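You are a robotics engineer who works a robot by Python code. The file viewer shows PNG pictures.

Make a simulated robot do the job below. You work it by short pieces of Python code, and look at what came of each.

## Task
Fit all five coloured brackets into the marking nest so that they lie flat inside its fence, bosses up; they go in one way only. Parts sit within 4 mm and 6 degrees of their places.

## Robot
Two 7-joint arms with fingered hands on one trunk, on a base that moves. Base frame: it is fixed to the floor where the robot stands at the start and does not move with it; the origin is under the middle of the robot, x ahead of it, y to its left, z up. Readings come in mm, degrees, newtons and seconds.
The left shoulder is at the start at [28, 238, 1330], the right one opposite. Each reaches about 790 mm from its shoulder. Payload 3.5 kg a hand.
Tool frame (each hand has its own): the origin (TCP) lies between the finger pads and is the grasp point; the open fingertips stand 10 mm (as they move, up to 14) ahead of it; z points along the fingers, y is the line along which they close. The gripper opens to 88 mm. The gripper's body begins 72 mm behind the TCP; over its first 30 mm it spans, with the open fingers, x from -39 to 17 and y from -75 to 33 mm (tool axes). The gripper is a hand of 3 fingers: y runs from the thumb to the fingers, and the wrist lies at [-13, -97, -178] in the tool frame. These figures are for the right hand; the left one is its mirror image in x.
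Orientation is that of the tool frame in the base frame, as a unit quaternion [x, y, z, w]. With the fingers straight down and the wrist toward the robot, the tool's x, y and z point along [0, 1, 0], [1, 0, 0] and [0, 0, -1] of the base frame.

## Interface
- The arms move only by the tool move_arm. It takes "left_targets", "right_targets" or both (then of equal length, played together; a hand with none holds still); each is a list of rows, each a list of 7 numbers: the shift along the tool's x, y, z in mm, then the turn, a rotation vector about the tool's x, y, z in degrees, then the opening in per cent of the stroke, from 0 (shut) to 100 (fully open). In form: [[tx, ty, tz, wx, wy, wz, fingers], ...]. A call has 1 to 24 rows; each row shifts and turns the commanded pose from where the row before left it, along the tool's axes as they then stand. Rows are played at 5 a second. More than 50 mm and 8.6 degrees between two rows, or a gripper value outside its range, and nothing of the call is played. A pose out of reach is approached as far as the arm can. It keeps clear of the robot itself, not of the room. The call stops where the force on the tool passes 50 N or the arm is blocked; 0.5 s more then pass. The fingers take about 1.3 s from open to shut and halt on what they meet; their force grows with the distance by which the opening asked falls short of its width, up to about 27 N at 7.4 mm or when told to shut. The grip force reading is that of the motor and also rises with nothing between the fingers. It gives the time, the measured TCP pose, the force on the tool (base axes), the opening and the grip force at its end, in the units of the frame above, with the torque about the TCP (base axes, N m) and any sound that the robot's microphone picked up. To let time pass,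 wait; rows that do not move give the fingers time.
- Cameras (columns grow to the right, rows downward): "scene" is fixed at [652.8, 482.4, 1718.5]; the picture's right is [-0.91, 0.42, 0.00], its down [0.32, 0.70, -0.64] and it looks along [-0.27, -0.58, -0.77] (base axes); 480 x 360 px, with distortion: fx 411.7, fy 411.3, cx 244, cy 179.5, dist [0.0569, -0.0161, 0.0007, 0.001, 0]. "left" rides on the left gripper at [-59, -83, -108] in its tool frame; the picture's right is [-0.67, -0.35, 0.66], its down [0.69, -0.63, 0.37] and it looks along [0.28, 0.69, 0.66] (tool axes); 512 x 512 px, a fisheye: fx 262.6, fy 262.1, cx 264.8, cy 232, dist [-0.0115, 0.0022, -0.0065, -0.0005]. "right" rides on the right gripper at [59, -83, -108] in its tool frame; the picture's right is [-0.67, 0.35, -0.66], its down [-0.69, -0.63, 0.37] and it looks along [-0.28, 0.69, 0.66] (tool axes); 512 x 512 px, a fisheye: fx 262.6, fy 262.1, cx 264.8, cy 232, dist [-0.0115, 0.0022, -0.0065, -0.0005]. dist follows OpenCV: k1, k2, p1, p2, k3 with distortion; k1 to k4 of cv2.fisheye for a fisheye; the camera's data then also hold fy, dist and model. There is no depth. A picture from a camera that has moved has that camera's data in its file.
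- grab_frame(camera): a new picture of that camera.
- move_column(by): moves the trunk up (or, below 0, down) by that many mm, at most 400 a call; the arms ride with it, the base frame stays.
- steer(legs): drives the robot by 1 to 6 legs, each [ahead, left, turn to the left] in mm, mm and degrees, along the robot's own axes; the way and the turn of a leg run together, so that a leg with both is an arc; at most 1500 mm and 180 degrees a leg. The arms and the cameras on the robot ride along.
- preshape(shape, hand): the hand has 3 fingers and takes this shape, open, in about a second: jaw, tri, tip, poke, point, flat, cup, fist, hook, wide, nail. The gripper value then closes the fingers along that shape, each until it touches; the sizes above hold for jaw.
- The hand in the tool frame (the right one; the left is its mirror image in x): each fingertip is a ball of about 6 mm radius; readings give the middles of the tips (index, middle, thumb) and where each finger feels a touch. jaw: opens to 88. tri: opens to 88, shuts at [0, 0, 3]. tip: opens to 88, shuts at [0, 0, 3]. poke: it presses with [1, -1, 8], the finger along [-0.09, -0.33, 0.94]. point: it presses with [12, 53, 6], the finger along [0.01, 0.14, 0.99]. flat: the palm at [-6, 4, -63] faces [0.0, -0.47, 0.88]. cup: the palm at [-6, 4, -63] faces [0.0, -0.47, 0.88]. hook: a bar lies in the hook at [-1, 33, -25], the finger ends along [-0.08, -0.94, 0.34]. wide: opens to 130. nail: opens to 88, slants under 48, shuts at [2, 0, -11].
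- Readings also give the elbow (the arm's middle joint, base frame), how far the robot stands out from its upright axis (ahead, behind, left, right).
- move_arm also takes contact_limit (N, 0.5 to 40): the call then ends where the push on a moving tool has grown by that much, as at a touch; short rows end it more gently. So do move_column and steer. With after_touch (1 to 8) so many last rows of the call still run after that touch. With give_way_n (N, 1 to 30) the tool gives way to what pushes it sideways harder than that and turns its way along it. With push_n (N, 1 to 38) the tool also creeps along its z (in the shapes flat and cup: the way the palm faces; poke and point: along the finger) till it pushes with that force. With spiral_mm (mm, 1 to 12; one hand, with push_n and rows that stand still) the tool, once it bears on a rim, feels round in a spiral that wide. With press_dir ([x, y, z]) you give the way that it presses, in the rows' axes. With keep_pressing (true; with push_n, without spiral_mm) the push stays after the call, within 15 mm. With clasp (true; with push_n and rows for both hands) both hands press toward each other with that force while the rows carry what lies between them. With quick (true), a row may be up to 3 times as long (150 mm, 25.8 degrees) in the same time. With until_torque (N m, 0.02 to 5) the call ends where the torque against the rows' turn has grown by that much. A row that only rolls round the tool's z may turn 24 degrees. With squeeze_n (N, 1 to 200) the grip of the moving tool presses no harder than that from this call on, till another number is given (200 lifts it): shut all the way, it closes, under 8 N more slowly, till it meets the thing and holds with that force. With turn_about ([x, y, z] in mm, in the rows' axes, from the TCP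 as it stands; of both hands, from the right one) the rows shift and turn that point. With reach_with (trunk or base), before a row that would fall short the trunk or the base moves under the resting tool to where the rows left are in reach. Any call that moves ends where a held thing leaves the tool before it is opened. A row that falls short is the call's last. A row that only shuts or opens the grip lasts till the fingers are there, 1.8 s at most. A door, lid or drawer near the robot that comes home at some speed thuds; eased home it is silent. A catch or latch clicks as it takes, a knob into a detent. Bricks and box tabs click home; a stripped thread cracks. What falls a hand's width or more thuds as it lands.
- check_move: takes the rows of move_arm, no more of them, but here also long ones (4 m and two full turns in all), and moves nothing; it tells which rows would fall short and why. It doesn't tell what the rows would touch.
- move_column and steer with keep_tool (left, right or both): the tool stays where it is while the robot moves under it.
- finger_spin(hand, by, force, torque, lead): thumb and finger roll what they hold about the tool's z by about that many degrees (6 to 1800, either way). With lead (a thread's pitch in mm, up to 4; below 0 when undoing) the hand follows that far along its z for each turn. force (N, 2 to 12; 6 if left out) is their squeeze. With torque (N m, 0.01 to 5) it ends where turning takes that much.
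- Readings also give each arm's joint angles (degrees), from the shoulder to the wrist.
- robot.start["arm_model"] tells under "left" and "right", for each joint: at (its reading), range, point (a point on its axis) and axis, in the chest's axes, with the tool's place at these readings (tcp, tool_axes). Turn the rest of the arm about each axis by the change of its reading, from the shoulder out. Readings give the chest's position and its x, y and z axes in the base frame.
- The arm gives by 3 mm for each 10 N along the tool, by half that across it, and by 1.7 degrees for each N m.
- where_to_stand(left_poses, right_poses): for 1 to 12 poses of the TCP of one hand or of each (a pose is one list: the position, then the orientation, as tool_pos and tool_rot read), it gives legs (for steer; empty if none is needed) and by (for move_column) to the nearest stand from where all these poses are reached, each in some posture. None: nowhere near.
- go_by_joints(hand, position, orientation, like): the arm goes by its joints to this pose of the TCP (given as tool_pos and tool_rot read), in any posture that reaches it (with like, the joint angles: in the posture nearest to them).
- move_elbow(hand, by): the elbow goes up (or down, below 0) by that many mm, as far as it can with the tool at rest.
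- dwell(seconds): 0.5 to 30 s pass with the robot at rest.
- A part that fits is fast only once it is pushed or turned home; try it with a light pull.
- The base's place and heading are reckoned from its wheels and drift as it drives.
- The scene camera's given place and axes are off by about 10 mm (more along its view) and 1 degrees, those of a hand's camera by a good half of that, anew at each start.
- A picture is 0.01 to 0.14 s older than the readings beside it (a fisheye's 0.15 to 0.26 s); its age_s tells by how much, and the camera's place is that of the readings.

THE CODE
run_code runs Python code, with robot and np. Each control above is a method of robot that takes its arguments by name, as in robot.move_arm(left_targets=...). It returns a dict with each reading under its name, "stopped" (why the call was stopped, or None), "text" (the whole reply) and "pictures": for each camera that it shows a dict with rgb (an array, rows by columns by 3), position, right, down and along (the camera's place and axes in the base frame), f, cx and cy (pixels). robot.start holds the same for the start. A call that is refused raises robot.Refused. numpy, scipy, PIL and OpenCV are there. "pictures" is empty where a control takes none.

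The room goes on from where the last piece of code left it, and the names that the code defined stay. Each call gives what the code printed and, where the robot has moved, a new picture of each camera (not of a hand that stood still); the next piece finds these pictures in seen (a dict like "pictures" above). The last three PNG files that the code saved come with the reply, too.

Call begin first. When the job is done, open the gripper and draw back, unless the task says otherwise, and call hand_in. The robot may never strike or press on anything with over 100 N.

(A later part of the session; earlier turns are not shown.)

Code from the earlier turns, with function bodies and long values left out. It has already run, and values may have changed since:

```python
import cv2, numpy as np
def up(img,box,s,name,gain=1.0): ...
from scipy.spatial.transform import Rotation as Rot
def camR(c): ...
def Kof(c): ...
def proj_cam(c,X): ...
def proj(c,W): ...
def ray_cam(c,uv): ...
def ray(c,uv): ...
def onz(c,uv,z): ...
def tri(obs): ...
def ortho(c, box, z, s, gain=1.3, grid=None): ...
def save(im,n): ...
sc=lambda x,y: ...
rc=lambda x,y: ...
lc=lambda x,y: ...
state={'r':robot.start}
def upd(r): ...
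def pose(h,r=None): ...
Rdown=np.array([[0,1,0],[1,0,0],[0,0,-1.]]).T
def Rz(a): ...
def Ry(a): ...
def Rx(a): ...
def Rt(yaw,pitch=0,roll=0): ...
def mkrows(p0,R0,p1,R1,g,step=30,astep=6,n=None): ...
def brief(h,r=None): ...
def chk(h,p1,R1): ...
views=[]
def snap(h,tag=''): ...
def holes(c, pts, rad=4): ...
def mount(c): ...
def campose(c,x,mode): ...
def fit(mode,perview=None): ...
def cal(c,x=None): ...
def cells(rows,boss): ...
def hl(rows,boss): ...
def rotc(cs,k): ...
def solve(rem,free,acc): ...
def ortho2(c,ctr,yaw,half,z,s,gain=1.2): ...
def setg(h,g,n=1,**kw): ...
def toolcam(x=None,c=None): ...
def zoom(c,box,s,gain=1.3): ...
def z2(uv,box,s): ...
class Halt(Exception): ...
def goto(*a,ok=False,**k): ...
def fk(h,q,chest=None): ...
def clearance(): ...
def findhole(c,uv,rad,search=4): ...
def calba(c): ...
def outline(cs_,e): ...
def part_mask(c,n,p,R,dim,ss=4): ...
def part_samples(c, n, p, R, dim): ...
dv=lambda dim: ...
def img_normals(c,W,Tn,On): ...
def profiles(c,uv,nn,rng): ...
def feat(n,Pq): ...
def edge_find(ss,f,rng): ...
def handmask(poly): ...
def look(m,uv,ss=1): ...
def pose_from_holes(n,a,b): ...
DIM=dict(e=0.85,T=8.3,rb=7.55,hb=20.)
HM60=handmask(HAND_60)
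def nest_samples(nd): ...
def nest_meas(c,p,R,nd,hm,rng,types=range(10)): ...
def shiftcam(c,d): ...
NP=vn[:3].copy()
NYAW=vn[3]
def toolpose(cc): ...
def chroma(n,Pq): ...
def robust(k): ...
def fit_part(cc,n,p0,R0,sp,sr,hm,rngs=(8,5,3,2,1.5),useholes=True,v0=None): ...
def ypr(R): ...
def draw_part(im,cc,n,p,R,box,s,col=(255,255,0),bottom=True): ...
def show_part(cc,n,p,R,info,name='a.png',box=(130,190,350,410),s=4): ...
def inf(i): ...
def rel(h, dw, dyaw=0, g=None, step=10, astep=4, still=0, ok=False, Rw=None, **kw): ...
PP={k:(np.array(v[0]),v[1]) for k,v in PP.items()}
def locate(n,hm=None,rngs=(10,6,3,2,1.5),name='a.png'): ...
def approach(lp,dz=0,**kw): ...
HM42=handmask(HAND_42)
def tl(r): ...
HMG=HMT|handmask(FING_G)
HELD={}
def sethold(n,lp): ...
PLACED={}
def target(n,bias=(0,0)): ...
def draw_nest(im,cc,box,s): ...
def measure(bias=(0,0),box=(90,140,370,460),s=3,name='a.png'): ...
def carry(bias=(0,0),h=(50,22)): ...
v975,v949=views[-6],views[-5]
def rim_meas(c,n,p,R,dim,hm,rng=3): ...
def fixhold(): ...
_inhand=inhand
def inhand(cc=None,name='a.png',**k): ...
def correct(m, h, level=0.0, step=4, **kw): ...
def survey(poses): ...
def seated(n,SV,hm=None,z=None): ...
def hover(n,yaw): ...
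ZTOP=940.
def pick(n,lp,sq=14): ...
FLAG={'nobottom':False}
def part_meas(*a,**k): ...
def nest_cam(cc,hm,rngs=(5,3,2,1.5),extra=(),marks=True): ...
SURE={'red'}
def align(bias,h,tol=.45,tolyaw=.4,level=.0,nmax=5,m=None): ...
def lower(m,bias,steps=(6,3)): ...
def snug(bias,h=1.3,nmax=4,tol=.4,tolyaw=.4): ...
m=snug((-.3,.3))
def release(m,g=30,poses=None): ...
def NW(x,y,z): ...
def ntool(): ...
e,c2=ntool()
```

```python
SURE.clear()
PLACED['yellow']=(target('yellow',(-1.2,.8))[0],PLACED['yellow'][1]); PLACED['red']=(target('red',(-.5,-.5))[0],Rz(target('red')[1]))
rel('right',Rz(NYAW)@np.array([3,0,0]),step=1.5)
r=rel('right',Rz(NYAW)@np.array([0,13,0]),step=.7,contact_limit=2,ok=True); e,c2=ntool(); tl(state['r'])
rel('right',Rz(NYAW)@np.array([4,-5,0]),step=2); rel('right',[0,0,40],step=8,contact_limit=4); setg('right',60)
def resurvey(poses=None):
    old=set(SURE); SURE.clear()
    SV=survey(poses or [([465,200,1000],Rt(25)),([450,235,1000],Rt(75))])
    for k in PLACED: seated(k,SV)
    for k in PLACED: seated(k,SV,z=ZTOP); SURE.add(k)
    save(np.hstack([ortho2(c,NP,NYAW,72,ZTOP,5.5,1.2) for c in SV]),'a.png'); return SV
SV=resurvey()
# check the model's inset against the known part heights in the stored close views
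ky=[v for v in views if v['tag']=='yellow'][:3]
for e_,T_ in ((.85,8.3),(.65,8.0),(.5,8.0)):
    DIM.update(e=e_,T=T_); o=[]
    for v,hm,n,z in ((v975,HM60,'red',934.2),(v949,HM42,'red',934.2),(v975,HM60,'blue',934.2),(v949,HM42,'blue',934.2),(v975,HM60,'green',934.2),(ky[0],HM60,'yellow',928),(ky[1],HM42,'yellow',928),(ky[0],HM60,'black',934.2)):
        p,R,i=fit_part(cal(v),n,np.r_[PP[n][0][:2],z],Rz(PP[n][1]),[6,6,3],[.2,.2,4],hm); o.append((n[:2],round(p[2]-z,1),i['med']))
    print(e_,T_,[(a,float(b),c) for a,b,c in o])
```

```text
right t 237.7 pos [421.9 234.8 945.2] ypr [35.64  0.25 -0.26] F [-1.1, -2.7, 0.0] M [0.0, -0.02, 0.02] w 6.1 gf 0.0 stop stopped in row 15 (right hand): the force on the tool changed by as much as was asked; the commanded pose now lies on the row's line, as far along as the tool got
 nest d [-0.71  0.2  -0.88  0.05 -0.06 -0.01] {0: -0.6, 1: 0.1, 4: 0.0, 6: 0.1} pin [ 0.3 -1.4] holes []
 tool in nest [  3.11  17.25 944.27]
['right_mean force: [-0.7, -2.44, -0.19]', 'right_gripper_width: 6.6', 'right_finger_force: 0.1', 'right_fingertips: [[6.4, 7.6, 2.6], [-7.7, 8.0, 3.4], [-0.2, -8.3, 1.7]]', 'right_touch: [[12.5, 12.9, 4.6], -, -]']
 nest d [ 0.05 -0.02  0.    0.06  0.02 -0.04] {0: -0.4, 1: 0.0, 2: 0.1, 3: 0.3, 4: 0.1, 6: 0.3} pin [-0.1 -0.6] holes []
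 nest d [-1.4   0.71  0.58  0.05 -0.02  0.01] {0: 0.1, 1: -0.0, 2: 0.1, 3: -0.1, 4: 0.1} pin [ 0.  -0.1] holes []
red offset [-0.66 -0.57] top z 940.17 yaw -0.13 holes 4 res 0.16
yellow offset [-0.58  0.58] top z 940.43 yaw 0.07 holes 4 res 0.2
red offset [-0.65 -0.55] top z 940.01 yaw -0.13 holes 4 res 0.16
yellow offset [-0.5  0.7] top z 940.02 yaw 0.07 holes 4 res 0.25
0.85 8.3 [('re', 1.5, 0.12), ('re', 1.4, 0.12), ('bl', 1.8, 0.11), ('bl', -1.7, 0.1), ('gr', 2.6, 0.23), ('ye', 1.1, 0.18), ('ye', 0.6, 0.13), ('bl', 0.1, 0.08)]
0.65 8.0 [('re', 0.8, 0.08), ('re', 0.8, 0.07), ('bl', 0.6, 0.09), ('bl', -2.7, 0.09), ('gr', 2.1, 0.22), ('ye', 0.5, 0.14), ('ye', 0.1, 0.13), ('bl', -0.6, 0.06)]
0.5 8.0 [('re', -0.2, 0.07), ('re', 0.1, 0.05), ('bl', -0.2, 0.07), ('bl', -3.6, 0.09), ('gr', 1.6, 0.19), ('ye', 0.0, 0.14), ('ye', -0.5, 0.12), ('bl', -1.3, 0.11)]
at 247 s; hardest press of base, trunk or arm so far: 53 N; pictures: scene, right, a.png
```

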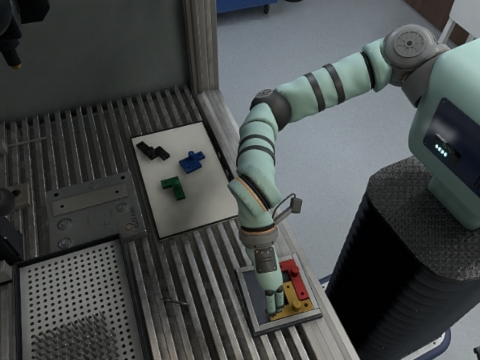

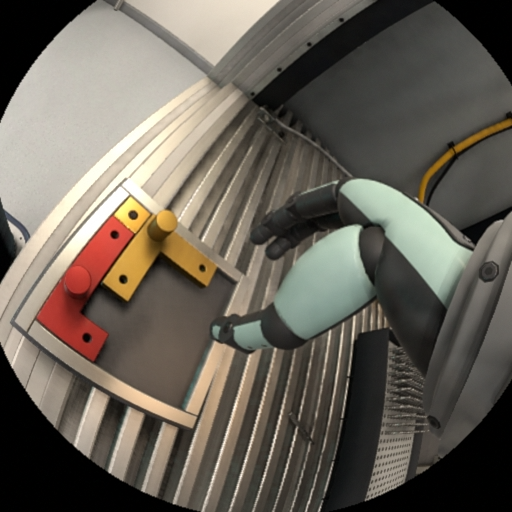

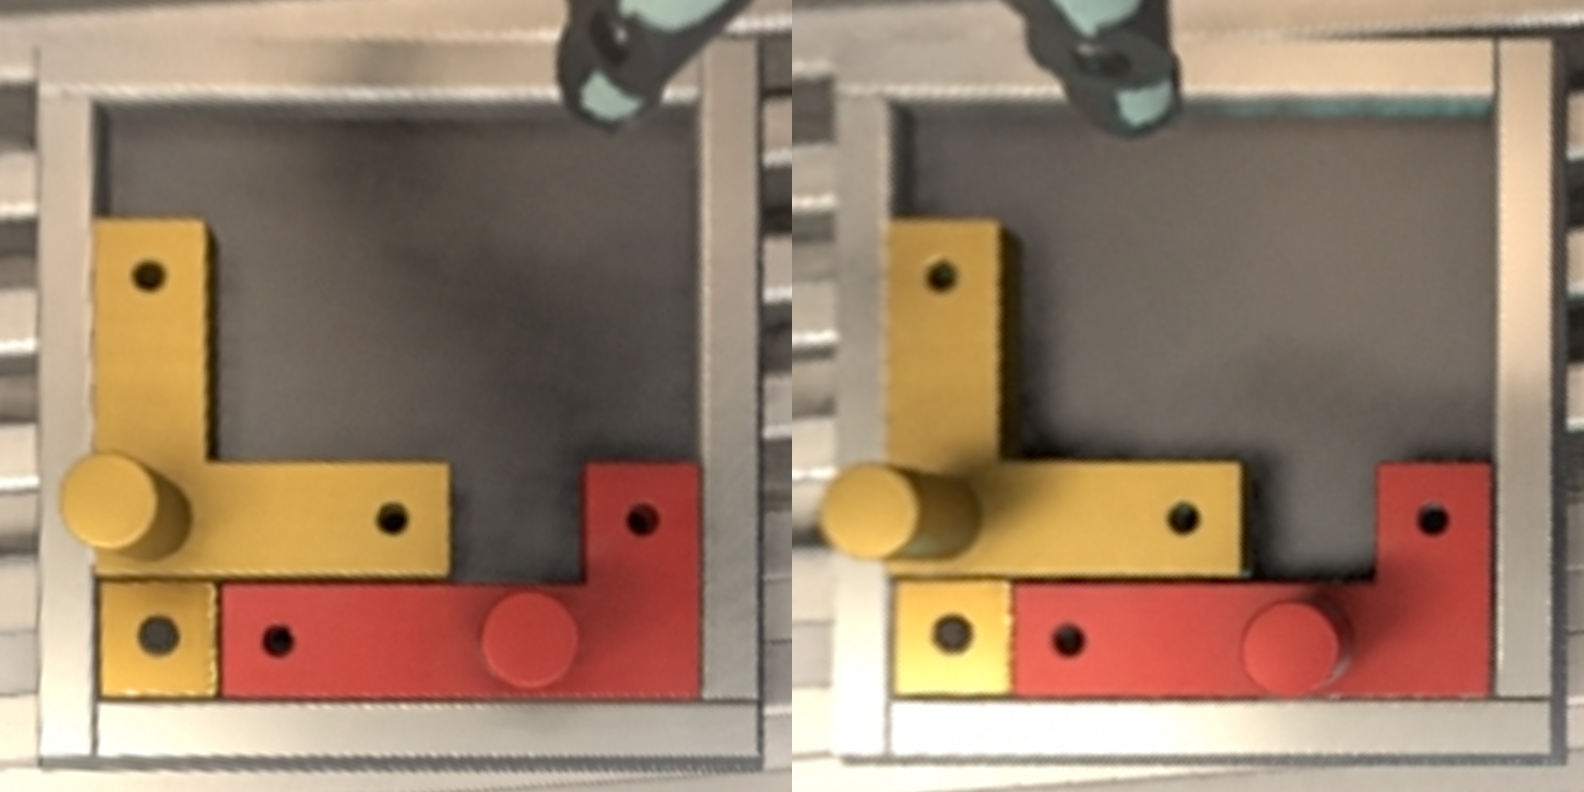

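```python
DIM.update(e=.55,T=8.0)
def locate(n,hm=None,rngs=(10,6,3,2,1.5),name='a.png'):
    c=snap('right',n); cc=cal(c)
    p,R,i=fit_part(cc,n,PP[n][0],Rz(PP[n][1]),[6,6,.3],[.15,.15,4],HM60 if hm is None else hm,rngs)
    tp,tR=toolpose(cc); show_part(cc,n,p,R,i,name)
    print(n,'at',p,ypr(R),inf(i)); print(' tool(cam)',tp,ypr(tR@Rdown.T),' reading',c['tp'],' boss-tool',p-tp)
    return p,R,tp,tR,cc
goto('right',[460,60,1020],Rt(30),quiet=True)
lp=hover('blue',20)
```

```text
right t 252.1 pos [ 436.9 -179.7 1012.1] ypr [19.54 -0.16 -0.03] F [0.5, -0.2, -0.4] M [0.01, -0.05, 0.01] w 51.2 gf 0.2 stop None
post 147 wall 165 low 266 elbow [  78. -325. 1181.] q [33.5, 84.8, -24.7, 104.2, 100.5, -65.4, 25.9]
right t 253.3 pos [ 440.4 -184.   976.5] ypr [20.11  0.31 -0.36] F [-0.9, 0.3, -0.5] M [-0.01, -0.04, -0.03] w 51.2 gf 0.1 stop None
post 145 wall 168 low 243 elbow [  80. -322. 1161.] q [31.3, 81.4, -26.1, 102.0, 96.5, -62.6, 23.0]
blue at [ 440.82 -180.59  933.93] [ 7.94  0.02 -0.  ] {'n': 119, 'med': 0.16, 'inl': 0.99, 'holes': [[-0.1, 0.2], [-0.1, -0.3]], 'v': [-0.59, 0.3, -0.27, -0.01, 0.02, -0.17]}
 tool(cam) [ 439.38 -182.45  976.11] [20.06  0.31 -0.34]  reading [ 440.6 -183.7  976.9]  boss-tool [  1.44   1.86 -42.17]
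at 254 s; hardest press of base, trunk or arm so far: 53 N; pictures: scene, right, a.png
```

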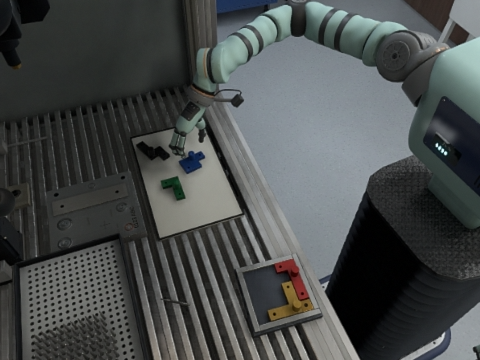

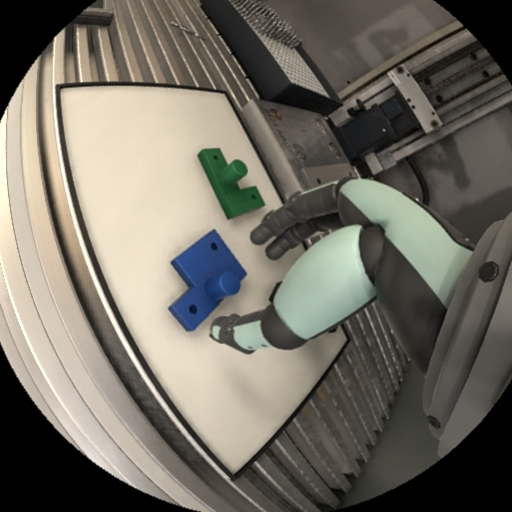

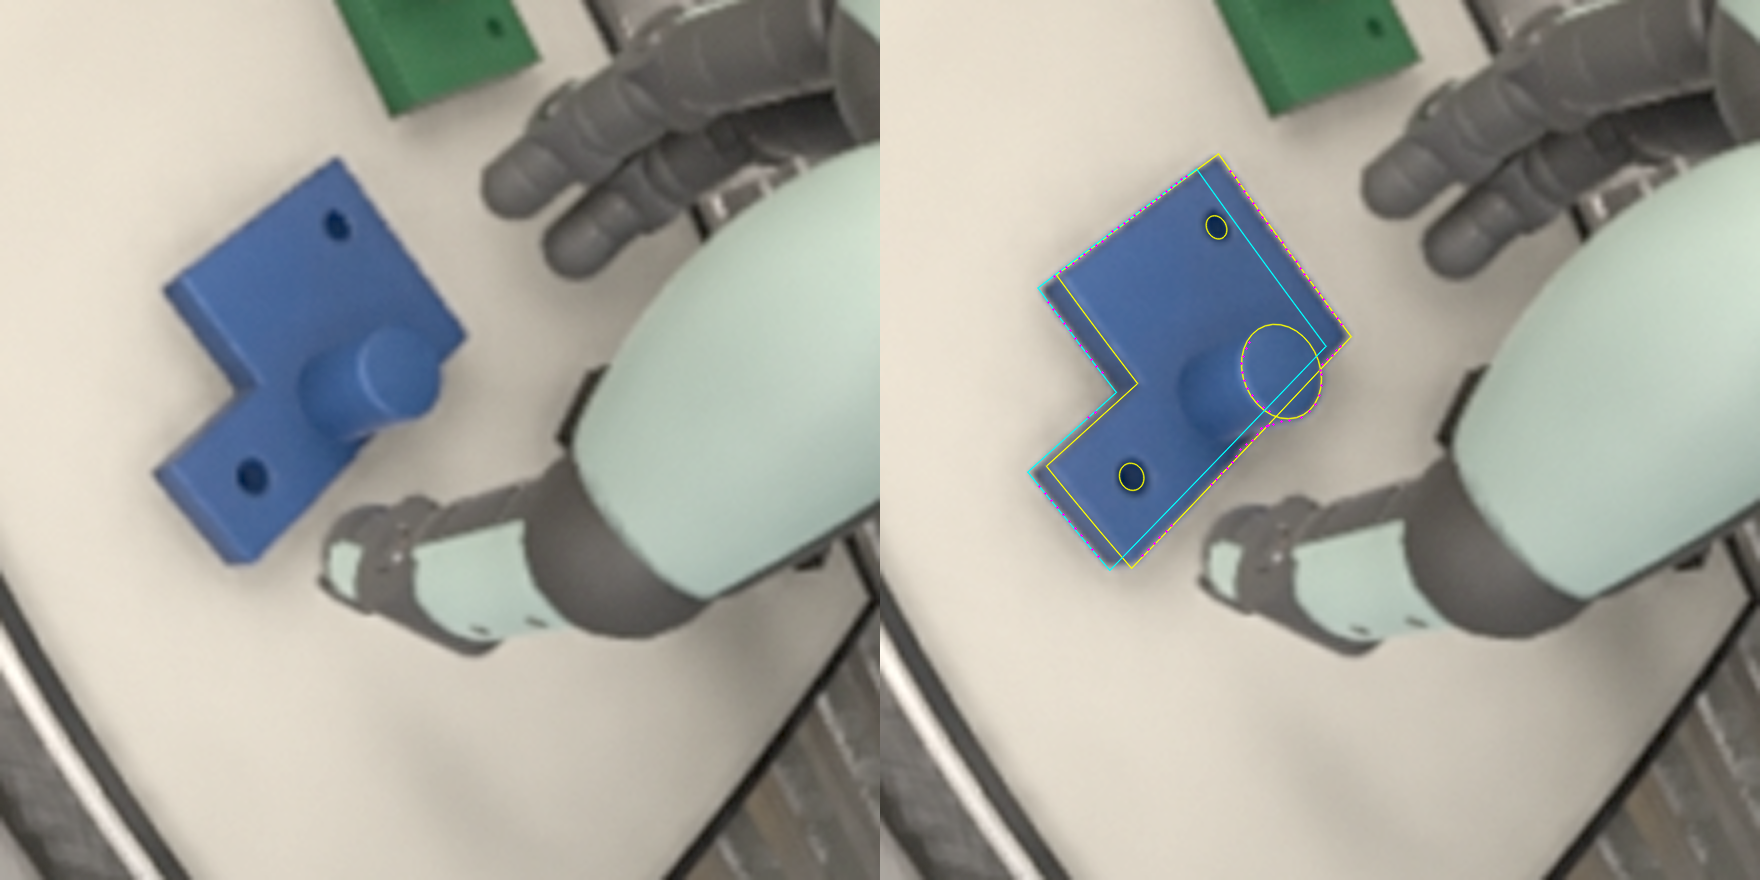

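```python
GOFF=np.array([0.,-0.7,14.])
pick('blue',lp)
```

```text
move [  2.14   2.2  -28.18]
blue at [ 440.26 -181.06  933.94] [ 7.97  0.   -0.05] {'n': 72, 'med': 0.18, 'inl': 0.96, 'holes': [], 'v': [-0.56, -0.47, -0.26, -0.05, -0.0, 0.03]}
 tool(cam) [ 442.34 -180.02  946.47] [20.15  0.35 -0.17]  reading [ 444.8 -180.6  947.1]  boss-tool [ -2.08  -1.05 -12.53]
 boss in tool [-0.23 -2.24 12.54]
 move [-1.36 -0.74  1.47]
blue at [ 441.35 -181.76  933.99] [ 7.86 -0.   -0.05] {'n': 75, 'med': 0.13, 'inl': 1.0, 'holes': [], 'v': [0.53, -1.17, -0.21, -0.05, -0.01, -0.08]}
 tool(cam) [ 441.66 -181.6   947.9 ] [20.01  0.3  -0.32]  reading [ 442.5 -180.8  948.2]  boss-tool [ -0.31  -0.16 -13.91]
 boss in tool [ 0.03 -0.27 13.91]
['right_mean force: [-0.08, -0.57, -0.06]', 'right_gripper_width: 8.5', 'right_finger_force: 13.8', 'right_fingertips: [[7.8, 6.8, 3.7], [-6.9, 8.8, 3.6], [0.7, -12.3, 2.3]]', 'right_touch: [[4.7, 5.1, 3.2], [-3.2, 6.0, 4.9], [0.1, -8.2, 1.7]]']
blue at [ 440.46 -182.39  934.1 ] [ 7.66  0.03 -0.03] {'n': 76, 'med': 0.09, 'inl': 0.99, 'holes': [[0.1, 0.3], [-0.2, 0.1]], 'v': [-0.36, -1.81, -0.1, -0.03, 0.02, -0.27]}
 tool(cam) [ 441.62 -181.74  947.97] [20.    0.27 -0.34]  reading [ 442.4 -180.9  948.2]  boss-tool [ -1.15  -0.66 -13.87]
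 held blue in tool [-0.15 -1.32 13.98] world [ 439.96 -182.53  942.58] [ 7.74  1.32 -0.13] {'n': 79, 'med': 0.08, 'inl': 0.97, 'holes': [[0.1, 0.5], [-0.2, -0.1]], 'v': [-0.07, -0.03, -0.1, -0.29, 1.09, -0.02]}
 held blue in tool [-0.15 -1.46 14.2 ] world [ 441.61 -180.5   989.48] [ 1.69  0.49 -0.51] {'n': 60, 'med': 0.17, 'inl': 0.97, 'holes': [[0.0, 0.5]], 'v': [-0.2, -0.08, -0.32, -0.65, 0.47, -6.1]}
['right_mean force: [0.21, -0.3, -0.77]', 'right_gripper_width: 7.7', 'right_finger_force: 14.1', 'right_fingertips: [[7.7, 8.9, 3.7], [-6.3, 8.2, 3.2], [2.2, -11.9, 1.6]]', 'right_touch: [[5.5, 6.1, 4.0], [-4.9, 6.4, 4.2], [1.6, -7.9, 0.9]]']
[-18.43   0.39  -0.22]
at 264 s; hardest press of base, trunk or arm so far: 53 N; pictures: scene, right, b.png, a.png
```

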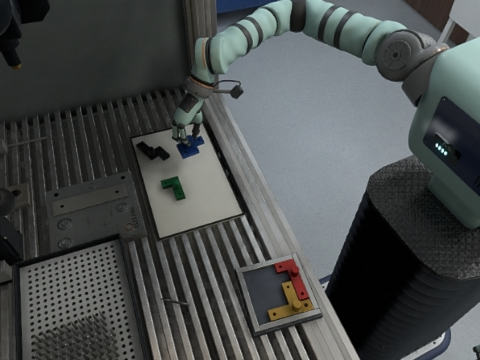

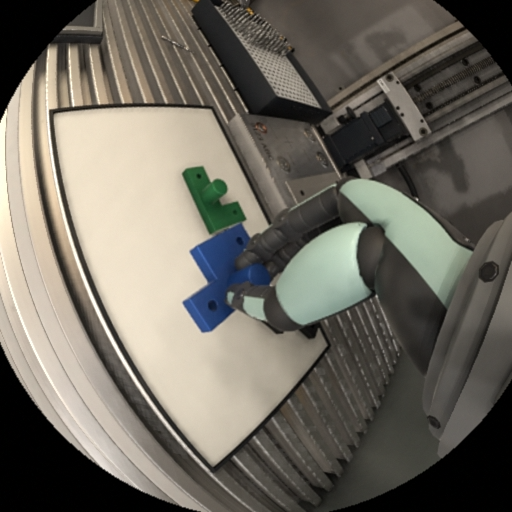

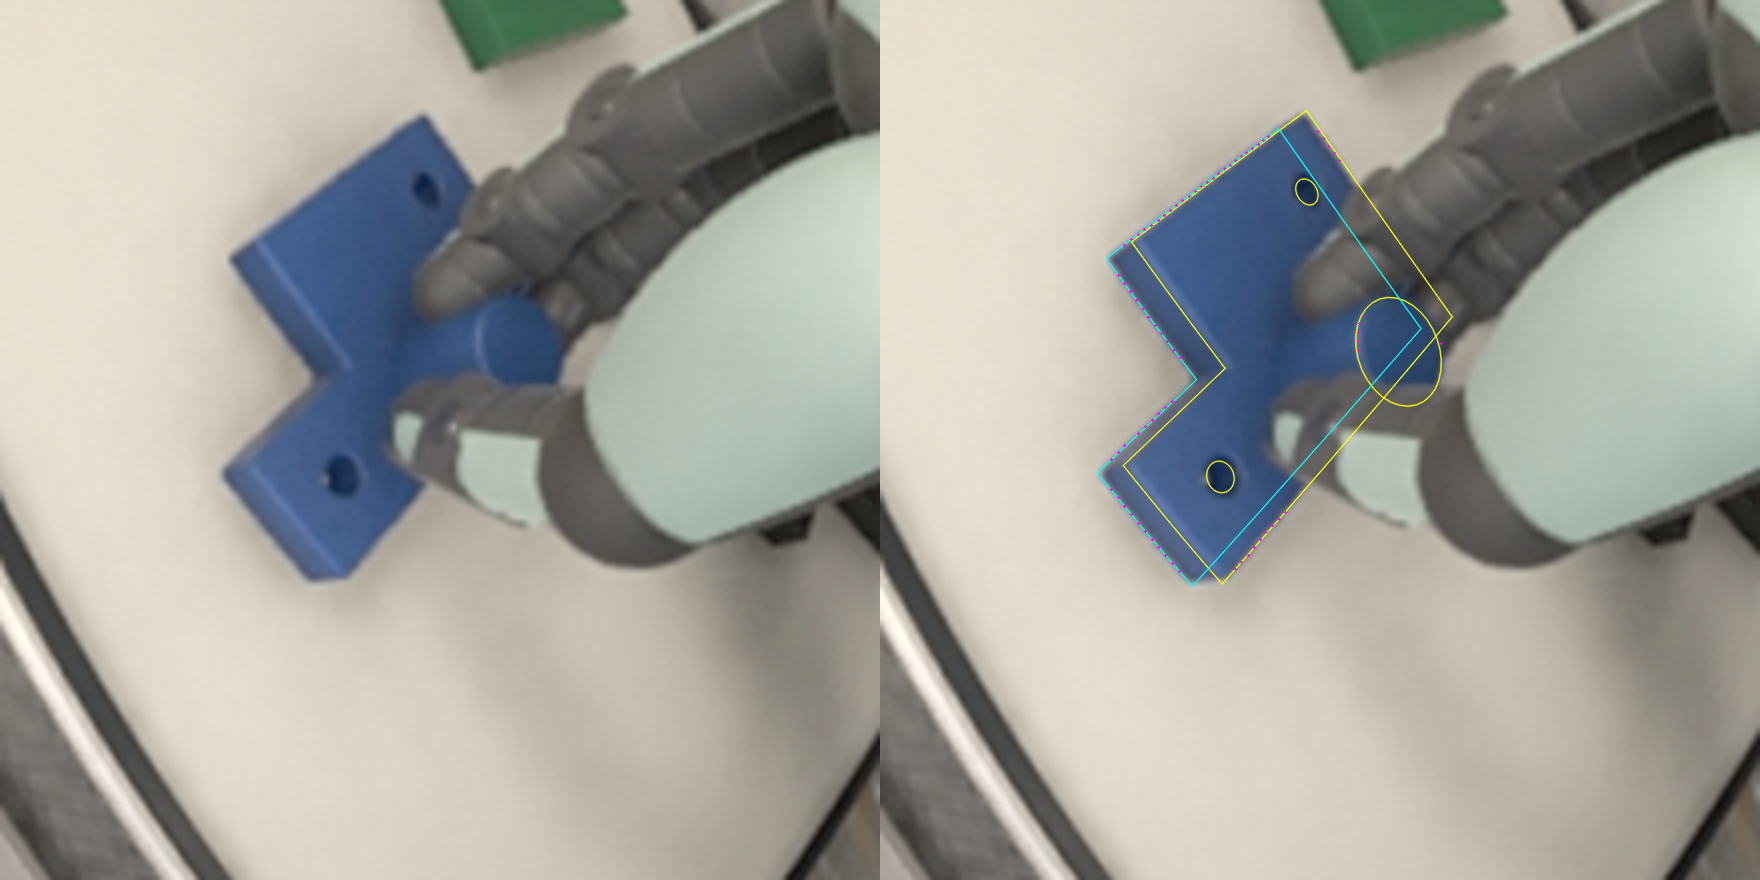

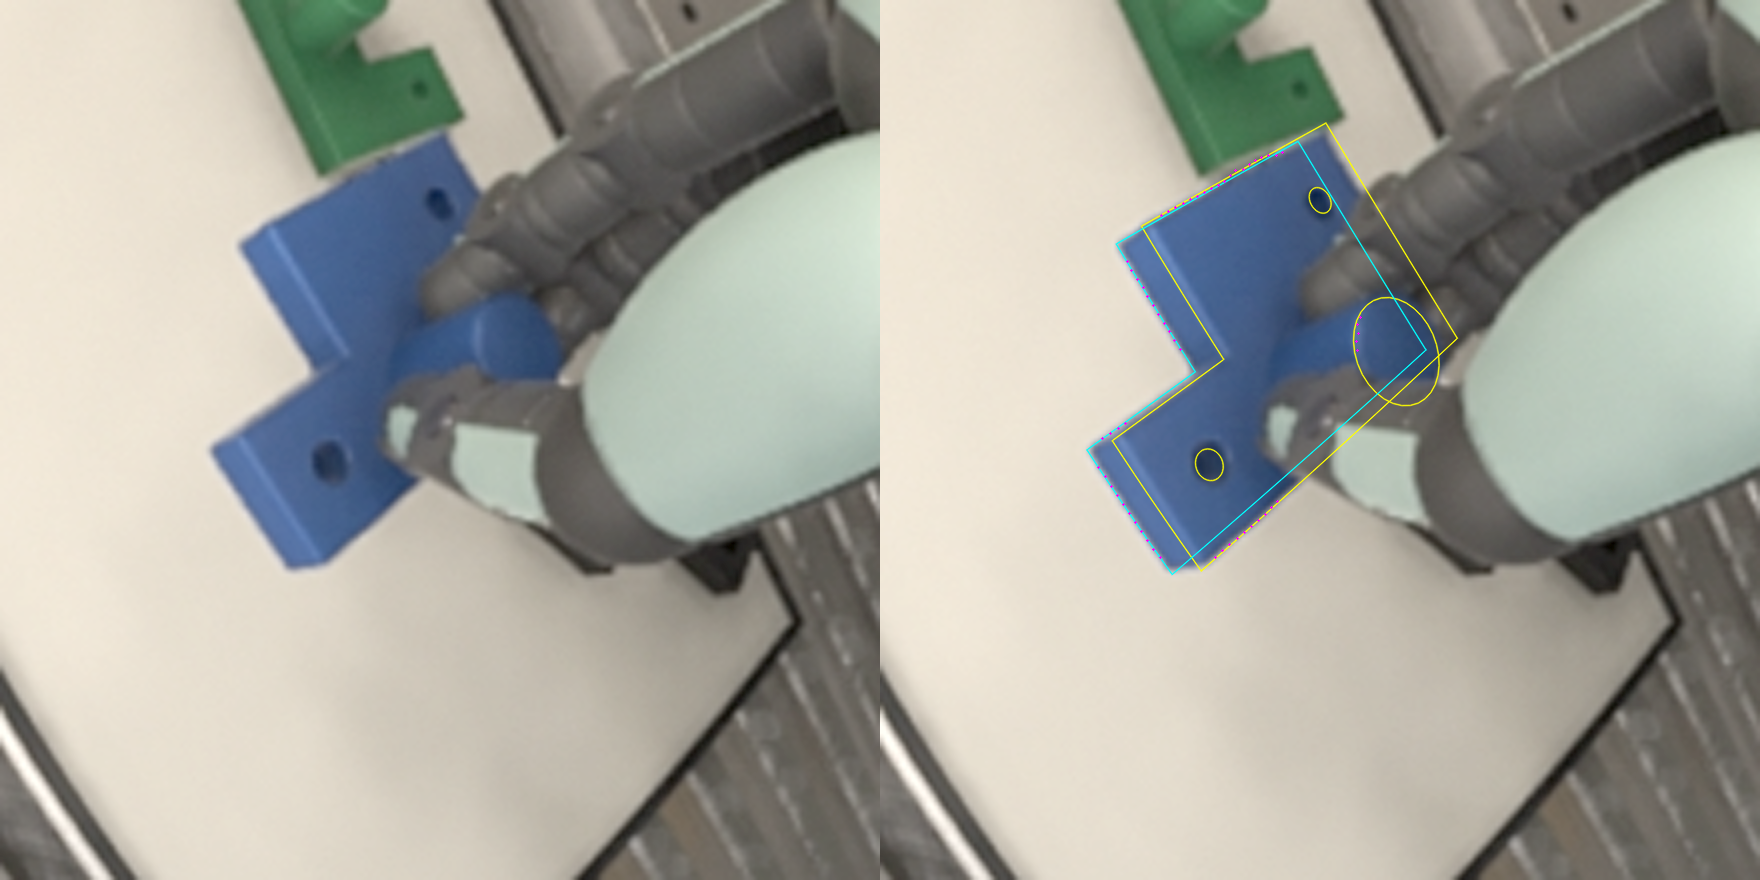

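```python
HELD['R0']=Rt(0).T@Rz(ypr(Rt(0)@HELD['R'])[0]-ypr(Rt(0)@HELD['R0'])[0])@Rt(0)@HELD['R0']
for i in range(2):
    upd(robot.dwell(seconds=1.5)); inhand(name=None); print(ypr(Rt(0)@HELD['R'])); tl(state['r'])
goto('right',[470,-60,1005],Rt(12),step=20); inhand(); print(ypr(Rt(0)@HELD['R'])); tl(state['r'])
```

```text
held blue in tool [-0.6  -1.62 14.06] world [ 441.7  -181.09  989.51] [ 4.58  0.72 -0.83] {'n': 60, 'med': 0.11, 'inl': 0.97, 'holes': [[-0.2, 0.2]], 'v': [-0.2, -0.56, -0.19, -0.95, 0.72, 2.9]}
[-15.54   0.59  -0.55]
['right_mean force: [-0.15, 0.3, -0.82]', 'right_gripper_width: 7.6', 'right_finger_force: 14.2', 'right_fingertips: [[7.7, 8.9, 3.7], [-7.0, 8.4, 2.6], [1.4, -13.1, 1.9]]', 'right_touch: [[4.1, 5.5, 4.3], [-5.4, 6.0, 3.9], [0.0, -9.6, 1.8]]']
 held blue in tool [ 0.04 -1.14 13.72] world [ 441.94 -180.32  989.86] [3.17 0.15 1.1 ] {'n': 24, 'med': 0.37, 'inl': 0.62, 'holes': [[-6.5, -7.1]], 'v': [0.04, 0.21, 0.16, 1.01, 0.25, 1.47]}
[-16.96   0.03   1.39]
['right_mean force: [0.21, 0.2, -0.65]', 'right_gripper_width: 7.3', 'right_finger_force: 13.9', 'right_fingertips: [[7.9, 5.9, 4.1], [-7.0, 8.4, 2.6], [-2.6, -11.6, 1.6]]', 'right_touch: [[4.6, 4.0, 3.0], [-4.8, 6.8, 3.3], [-0.5, -8.3, 1.9]]']
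right t 269.8 pos [ 469.7  -59.5 1005.6] ypr [12.18 -0.02  0.16] F [-0.4, 0.1, -1.0] M [0.02, 0.0, -0.01] w 8.0 gf 14.3 stop None
 held blue in tool [-1.16 -1.74 14.06] world [469.12 -61.25 992.26] [ 0.68  1.61 -1.35] {'n': 68, 'med': 0.07, 'inl': 0.99, 'holes': [[0.1, 0.2], [-0.2, -0.5]], 'v': [-0.27, -1.1, -0.19, -1.8, 1.81, 6.87]}
[-11.59   1.58  -1.52]
['right_mean force: [0.03, 0.37, -0.88]', 'right_gripper_width: 8.0', 'right_finger_force: 14.2', 'right_fingertips: [[7.3, 6.9, 2.7], [-7.0, 8.4, 2.6], [0.3, -12.7, 2.4]]', 'right_touch: [[4.0, 5.1, 3.5], [-5.1, 6.5, 3.3], [-0.1, -8.0, 2.0]]']
at 270 s; hardest press of base, trunk or arm so far: 53 N; pictures: scene, right, a.png
```

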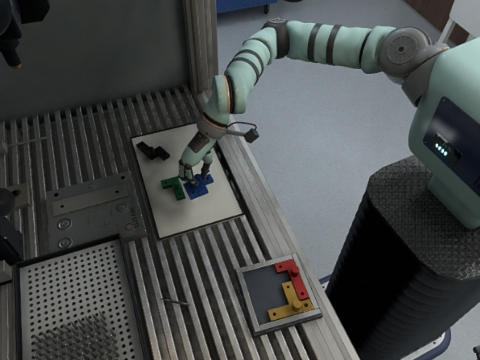

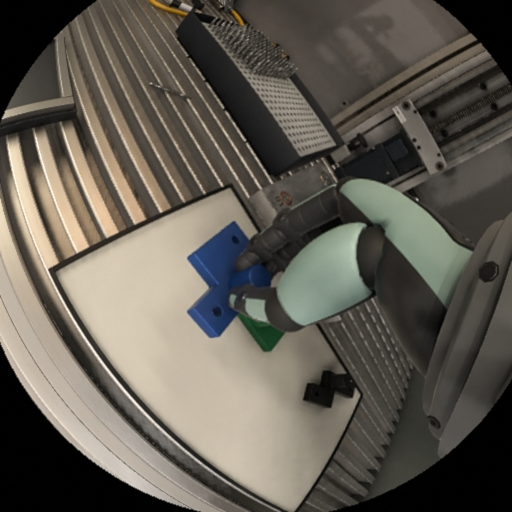

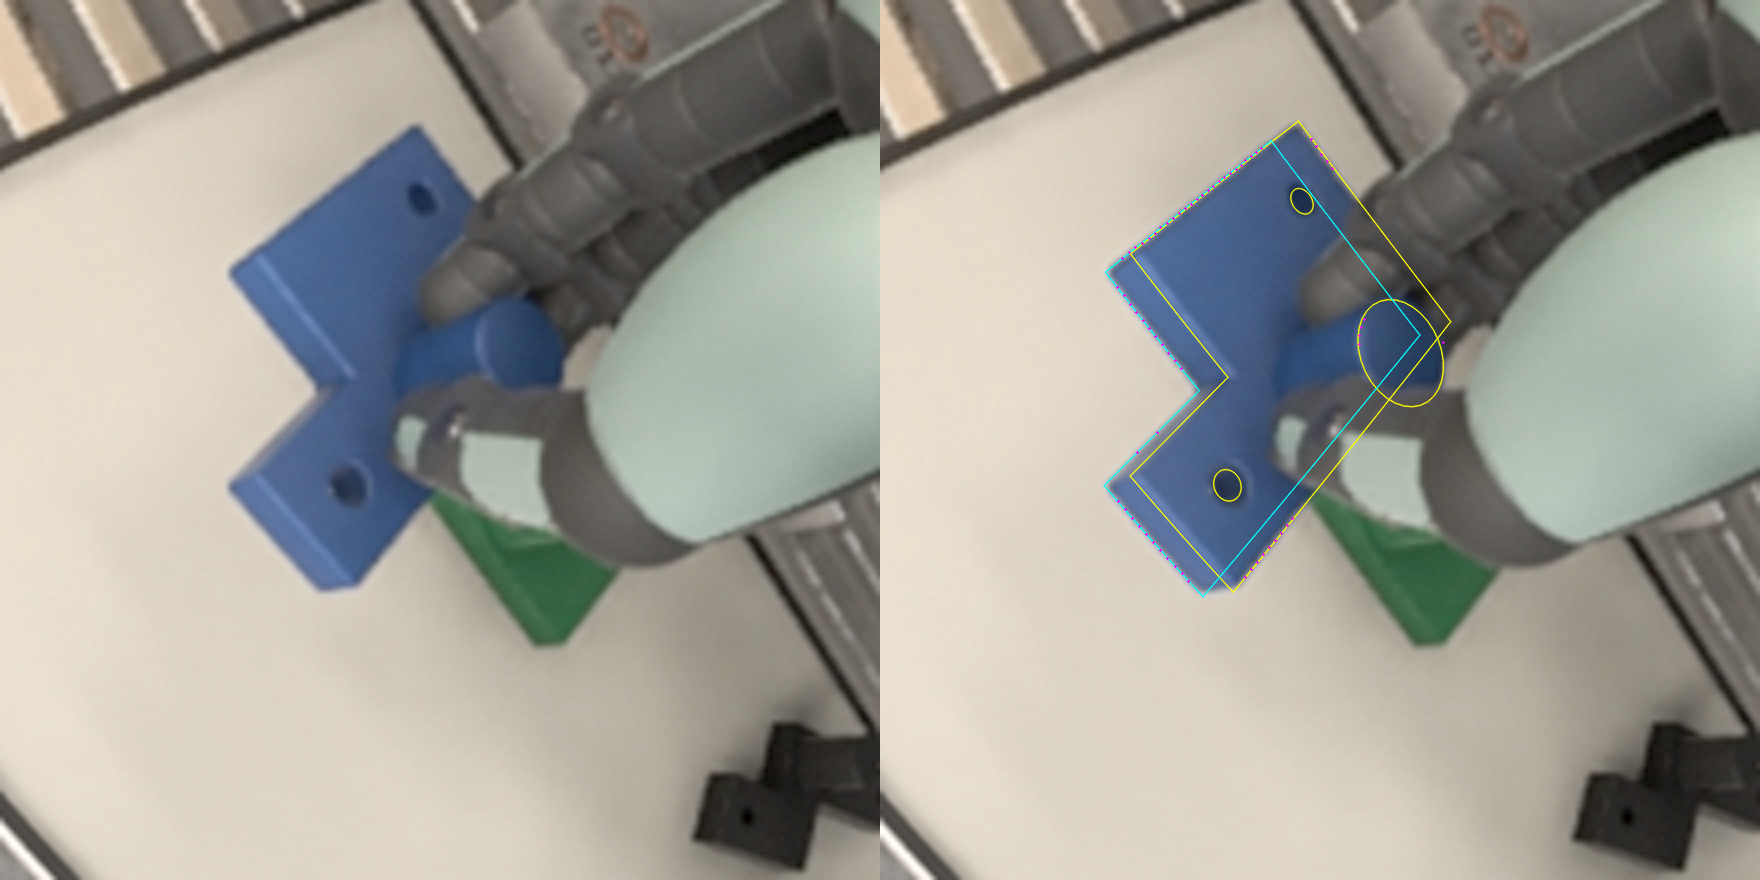

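```python
def watch(k=6,dt=.5):
    for i in range(k):
        cc=cal(snap('right','held')); tp,tR=toolpose(cc)
        best=None
        for dy in (0,-6,6):
            v0=np.r_[tR@(HELD['p']-HELD['p0']),np.degrees(Rot.from_matrix(Rz(dy)@tR@HELD['R']@(tR@HELD['R0']).T).as_rotvec())]
            p,R,ii=fit_part(cc,HELD['n'],tp+tR@HELD['p0'],tR@HELD['R0'],(1,1,.3),(1.5,1.5,8),HMG,(6,4,3,2,1.5),v0=v0)
            if best is None or ii['n']*ii['inl']>best[2]['n']*best[2]['inl']+3: best=(p,R,ii)
            if ii['inl']>.93 and ii['n']>55: break
        p,R,ii=best; HELD['p']=tR.T@(p-tp); HELD['R']=tR.T@R
        print(state['r']['clock'],HELD['p'],ypr(Rt(0)@HELD['R']),ii['n'],ii['inl'],'thumb',state['r']['right_fingertips'][2],state['r']['right_finger_force'])
setg('right',0,squeeze_n=9); watch(8)
```

```text
271.4 [-0.51 -1.6  14.  ] [-18.39   1.31  -2.08] 70 1.0 thumb [1.3, -13.7, 1.6] 9.3
271.9 [-0.2 -2.  14. ] [-17.07   1.    -0.94] 64 1.0 thumb [1.3, -13.7, 1.6] 8.6
272.4 [-0.19 -2.   14.  ] [-17.04   0.95  -0.96] 64 1.0 thumb [1.3, -13.7, 1.6] 8.8
272.9 [-0.24 -2.01 14.  ] [-16.82   1.1   -0.83] 64 1.0 thumb [0.6, -13.1, 2.1] 9.1
273.4 [-0.76 -2.15 13.97] [-14.95   1.62  -1.25] 62 1.0 thumb [0.6, -13.1, 2.1] 9.1
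273.9 [-0.76 -2.15 13.97] [-14.96   1.63  -1.24] 62 1.0 thumb [0.6, -13.1, 2.1] 8.9
274.4 [-0.76 -2.15 13.97] [-14.95   1.6   -1.18] 63 1.0 thumb [0.6, -13.1, 2.1] 8.8
274.9 [-0.76 -2.15 13.97] [-14.93   1.62  -1.18] 62 1.0 thumb [0.6, -13.1, 2.1] 8.9
at 275 s; hardest press of base, trunk or arm so far: 53 N; pictures: scene
```

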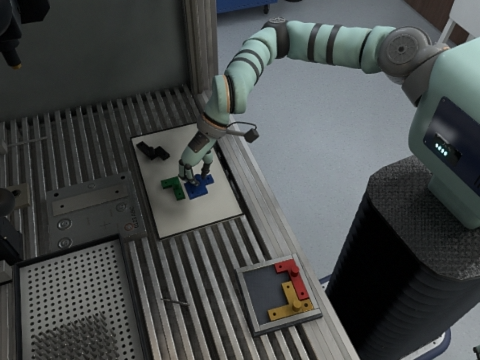

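```python
def inhand(cc=None,name='a.png',**k):
    if HELD.get('tight') and not k: k=dict(sp=(.6,.6,.15),sr=(.7,.7,4.),rngs=(5,3,2,1.5))
    return _inhand(cc,name,**k)
fixhold(); b=(-.4,2.0)
carry(b,h=(55,26)); watch(4); m=measure(b)
```

```text
right t 277.4 pos [ 433.5  175.1 1008.6] ypr [5.75 0.24 0.09] F [0.3, 0.4, -0.9] M [-0.01, 0.03, 0.01] w 7.9 gf 9.4 stop None
right t 279.2 pos [430.7 172.3 979.7] ypr [ 5.84 -0.24 -0.09] F [0.9, -0.1, -0.6] M [0.01, -0.01, 0.0] w 7.9 gf 9.0 stop None
post 301 wall 363 low 202 elbow [ 269. -127. 1117.] q [70.2, 36.1, -59.8, 109.9, 74.9, -110.3, 109.6]
279.7 [-0.57 -2.57 14.09] [-14.28   1.42  -1.8 ] 75 0.92 thumb [1.4, -13.6, 3.6] 9.1
280.2 [-0.55 -2.6  14.12] [-14.5    1.31  -1.8 ] 76 0.92 thumb [1.4, -13.6, 3.6] 9.3
280.7 [-0.55 -2.58 14.09] [-14.49   1.37  -1.92] 77 0.88 thumb [1.4, -13.6, 3.6] 9.1
281.2 [-0.54 -2.6  14.07] [-14.49   1.34  -1.98] 75 0.88 thumb [1.4, -13.6, 3.6] 9.1
 held blue in tool [-0.53 -2.65 14.03] world [425.57 172.65 965.13] [-8.64  1.33 -1.78] {'n': 74, 'med': 0.18, 'inl': 0.86, 'holes': [[-0.2, 0.0], [-0.6, -0.1]], 'v': [-0.52, 0.18, -0.06, -0.53, -0.02, 0.46]}
 nest d [ 0.2  -0.5   0.4   0.05  0.06  0.03] {0: -0.7, 1: 0.7, 2: -0.1, 3: -0.0, 4: -0.0, 6: 0.5} pin [-0.3 -0.3] holes [[-0.0, -0.1], [0.2, -0.3], [-0.1, 0.3], [0.1, -0.0]]
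 ERR nest axes [-2.87 -1.65 25.64] yaw 0.47 tilt [ 1.25 -1.76] tool [428.45 172.98 979.68] reading [430.7 172.4 979.8]
at 282 s; hardest press of base, trunk or arm so far: 53 N; pictures: scene, right, a.png
```

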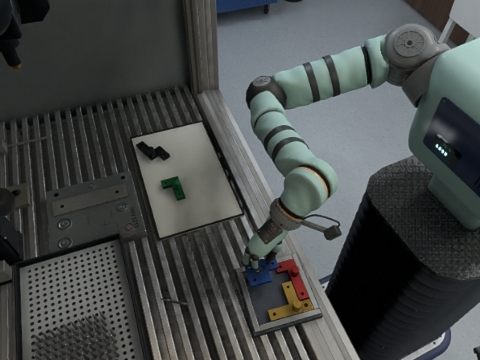

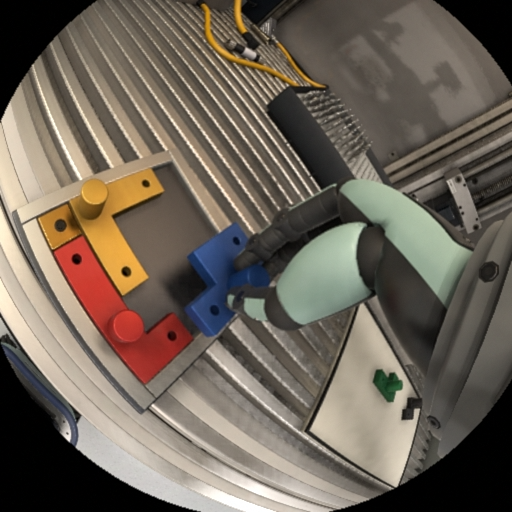

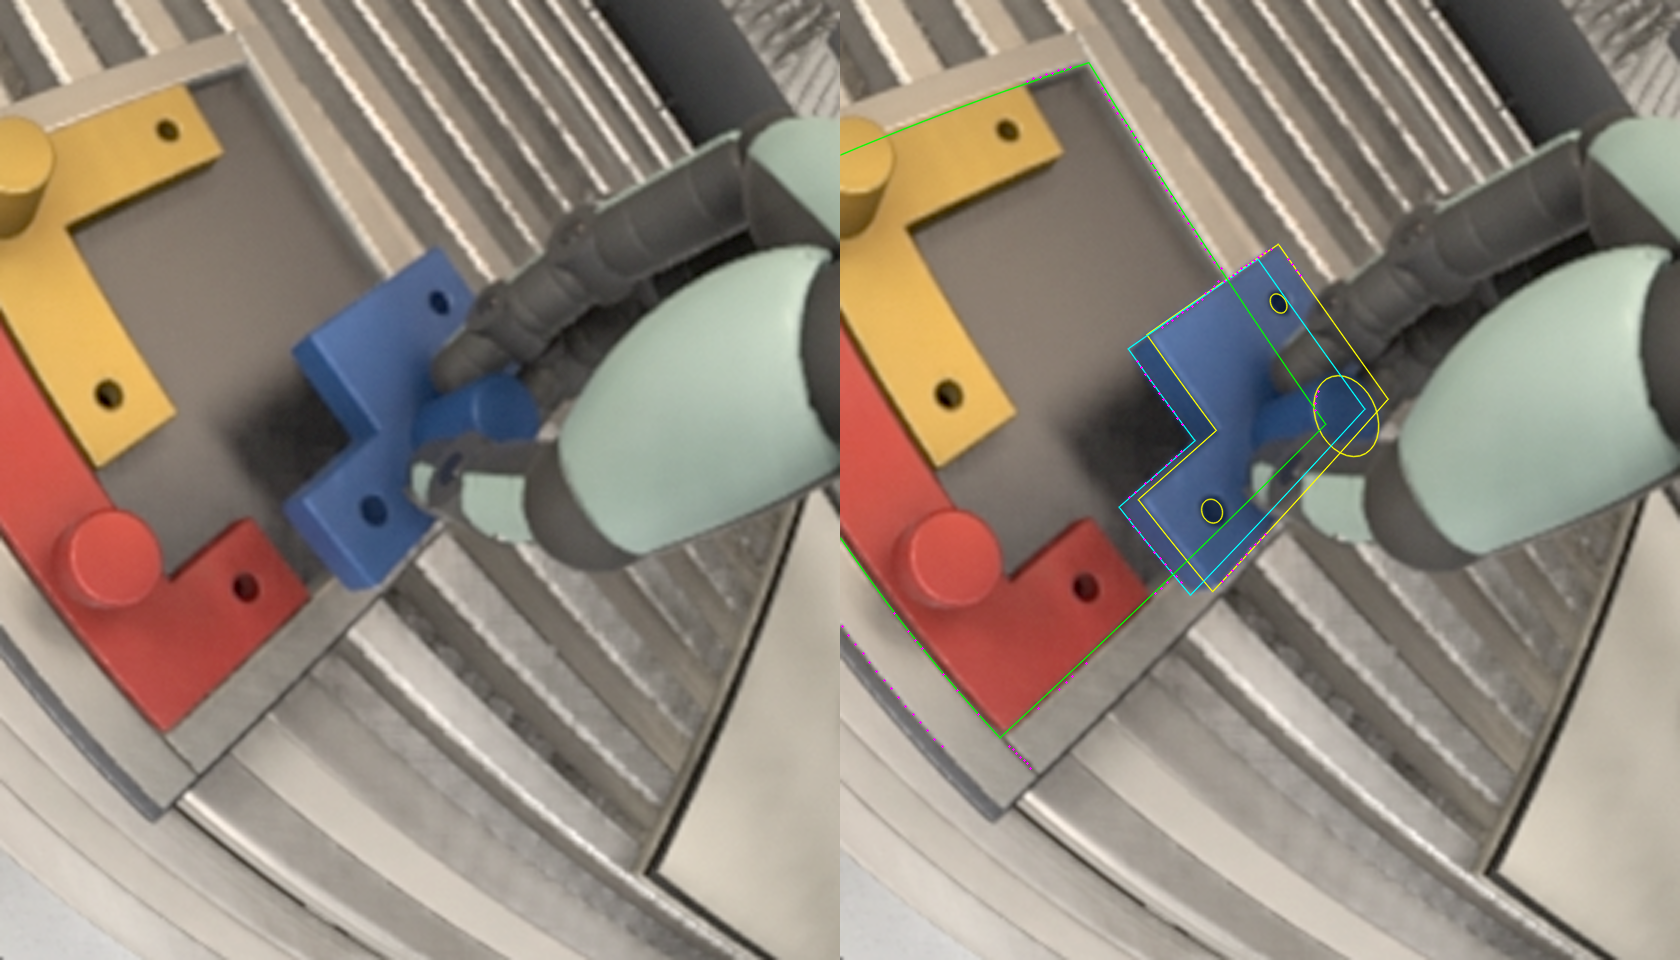

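```python
m=align(b,11,tol=.45,level=.8,m=m); m=lower(m,b,steps=(6.5,3.5)); tl(state['r'])
```

```text
correct [  2.8    0.85 -14.57] -0.4651036908448418
 held blue in tool [-0.51 -2.38 14.03] world [429.88 172.99 951.42] [-7.07  0.82 -0.35] {'n': 78, 'med': 0.17, 'inl': 0.9, 'holes': [[-0.0, 0.2], [-0.4, 0.2]], 'v': [-0.25, 0.23, -0.06, -0.59, 0.29, 2.54]}
 nest d [-0.36  0.49 -0.4   0.04  0.01 -0.07] {0: -0.8, 2: 0.0, 3: 0.3, 4: 0.0, 6: 0.6} pin [-0.2 -0.3] holes [[-0.1, -0.2], [0.1, -0.3], [-0.2, 0.3], [0.0, -0.1]]
 ERR nest axes [ 0.56  0.26 11.08] yaw 2.11 tilt [ 0.8  -0.38] tool [431.63 173.94 965.16] reading [433.4 174.  965.8]
 correct [-0.58 -0.25 -0.08] -2.1084811155612044
 held blue in tool [-0.55 -2.38 14.01] world [428.5  173.2  950.91] [-9.45  0.86 -0.69] {'n': 77, 'med': 0.14, 'inl': 0.87, 'holes': [[0.0, 0.2], [-0.4, 0.1]], 'v': [-0.25, 0.2, -0.04, -0.69, 0.34, 2.52]}
 nest d [ 0.17 -0.53  0.21  0.1   0.01 -0.15] {0: -0.8, 2: -0.0, 3: 0.2, 4: 0.0, 6: 0.5} pin [-0.3 -0.5] holes [[-0.2, -0.2], [0.1, -0.4], [-0.3, 0.2], [0.0, -0.1]]
 ERR nest axes [-0.05 -0.6  11.24] yaw -0.17 tilt [ 0.81 -0.76] tool [430.93 173.2  965.3 ] reading [432.6 173.1 964.3]
 correct [ 0.14  0.59 -0.24] 0.17440990261323464
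 held blue in tool [-0.56 -2.48 14.02] world [429.35 173.25 949.37] [-9.33  0.82 -0.4 ] {'n': 71, 'med': 0.19, 'inl': 0.86, 'holes': [[0.1, 0.3], [-0.5, 0.2]], 'v': [-0.34, 0.18, -0.06, -0.5, 0.21, 2.52]}
 nest d [-0.97 -0.12  0.77  0.07  0.03 -0.06] {0: -0.9, 2: -0.0, 3: 0.2, 4: 0.1, 6: 0.4} pin [-0.3 -0.5] holes [[-0.1, -0.3], [0.1, -0.5], [-0.2, 0.2], [0.1, -0.2]]
 ERR nest axes [-0.43 -0.23 10.25] yaw -0.15 tilt [ 0.76 -0.42] tool [430.71 173.62 964.32] reading [432.2 173.8 965.1]
 correct [ 0.46  0.16 -3.75] 0.14550330583585946
 held blue in tool [-0.48 -2.2  14.03] world [430.25 174.67 947.1 ] [-11.08   0.99  -0.55] {'n': 43, 'med': 0.27, 'inl': 1.0, 'holes': [[0.1, 0.1], [-0.1, 0.3]], 'v': [-0.06, 0.28, -0.06, -0.59, 0.43, 0.67]}
 nest d [-0.44 -0.58  0.12  0.03  0.05  0.02] {0: -0.8, 2: -0.0, 3: 0.3, 4: 0.0, 6: 0.6} pin [-0.2 -0.4] holes [[-0.1, -0.2], [0.2, -0.5], [-0.2, 0.4], [0.0, -0.2]]
 ERR nest axes [0.78 0.87 7.31] yaw -1.98 tilt [ 0.93 -0.54] tool [431.8 174.4 961.4] reading [432.9 174.6 962.4]
 correct [-0.92 -0.67 -3.81] 1.9794194843855166
 held blue in tool [-1.07 -2.37 13.98] world [428.57 173.35 944.  ] [-7.94  0.98 -0.19] {'n': 39, 'med': 0.25, 'inl': 0.72, 'holes': [[-0.0, 0.1], [0.0, 1.3]], 'v': [-0.19, -0.33, -0.02, -0.42, 0.26, 1.48]}
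 nest d [-0.05 -0.28 -0.31  0.06  0.03 -0.05] {0: -1.0, 1: 0.9, 2: 0.0, 3: 0.3, 4: 0.1, 6: 0.7} pin [-0.3 -0.3] holes [[-0.1, -0.2], [0.2, -0.3], [-0.2, 0.4], [0.1, -0.1]]
 ERR nest axes [-0.31 -0.28  3.79] yaw 1.23 tilt [ 0.92 -0.21] tool [430.66 174.09 957.83] reading [432.7 174.6 958.1]
 correct [ 0.37  0.19 -6.79] -1.2284475192597597
right t 291.2 pos [431.6 174.2 954.3] ypr [ 5.02 -1.26  1.  ] F [-0.4, -0.7, -0.3] M [-0.01, -0.03, -0.02] w 8.4 gf 8.9 stop stopped in row 8 (right hand): the force on the tool changed by as much as was asked; the commanded pose now lies on the row's line, as far along as the tool got
 held blue in tool [-0.84 -1.8  13.98] world [428.48 172.88 940.39] [-9.59  0.58 -0.16] {'n': 45, 'med': 0.26, 'inl': 0.93, 'holes': [[-0.0, 0.2]], 'v': [0.35, -0.05, -0.0, -0.23, -0.14, 0.86]}
 nest d [ 0.09 -0.33 -0.14  0.18 -0.03 -0.24] {0: -1.0, 1: 0.5, 2: 0.1, 3: 0.2, 4: 0.1, 6: 0.7} pin [-0.3 -0.1] holes [[-0.1, -0.2], [0.3, -0.2], [-0.3, 0.2], [0.2, -0.0]]
 ERR nest axes [-0.05 -0.56  0.38] yaw -0.2 tilt [ 0.52 -0.24] tool [430.34 173.54 954.4 ] reading [431.8 174.6 954.3]
['right_mean force: [-0.31, -0.15, -0.09]', 'right_gripper_width: 8.4', 'right_finger_force: 8.7', 'right_fingertips: [[7.2, 7.7, 3.4], [-7.7, 8.7, 2.4], [-0.1, -12.0, 1.8]]', 'right_touch: [[5.4, 5.2, 3.3], [-3.9, 5.7, 2.9], [0.2, -8.0, 2.5]]']
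at 292 s; hardest press of base, trunk or arm so far: 53 N; pictures: scene, right, a.png
```

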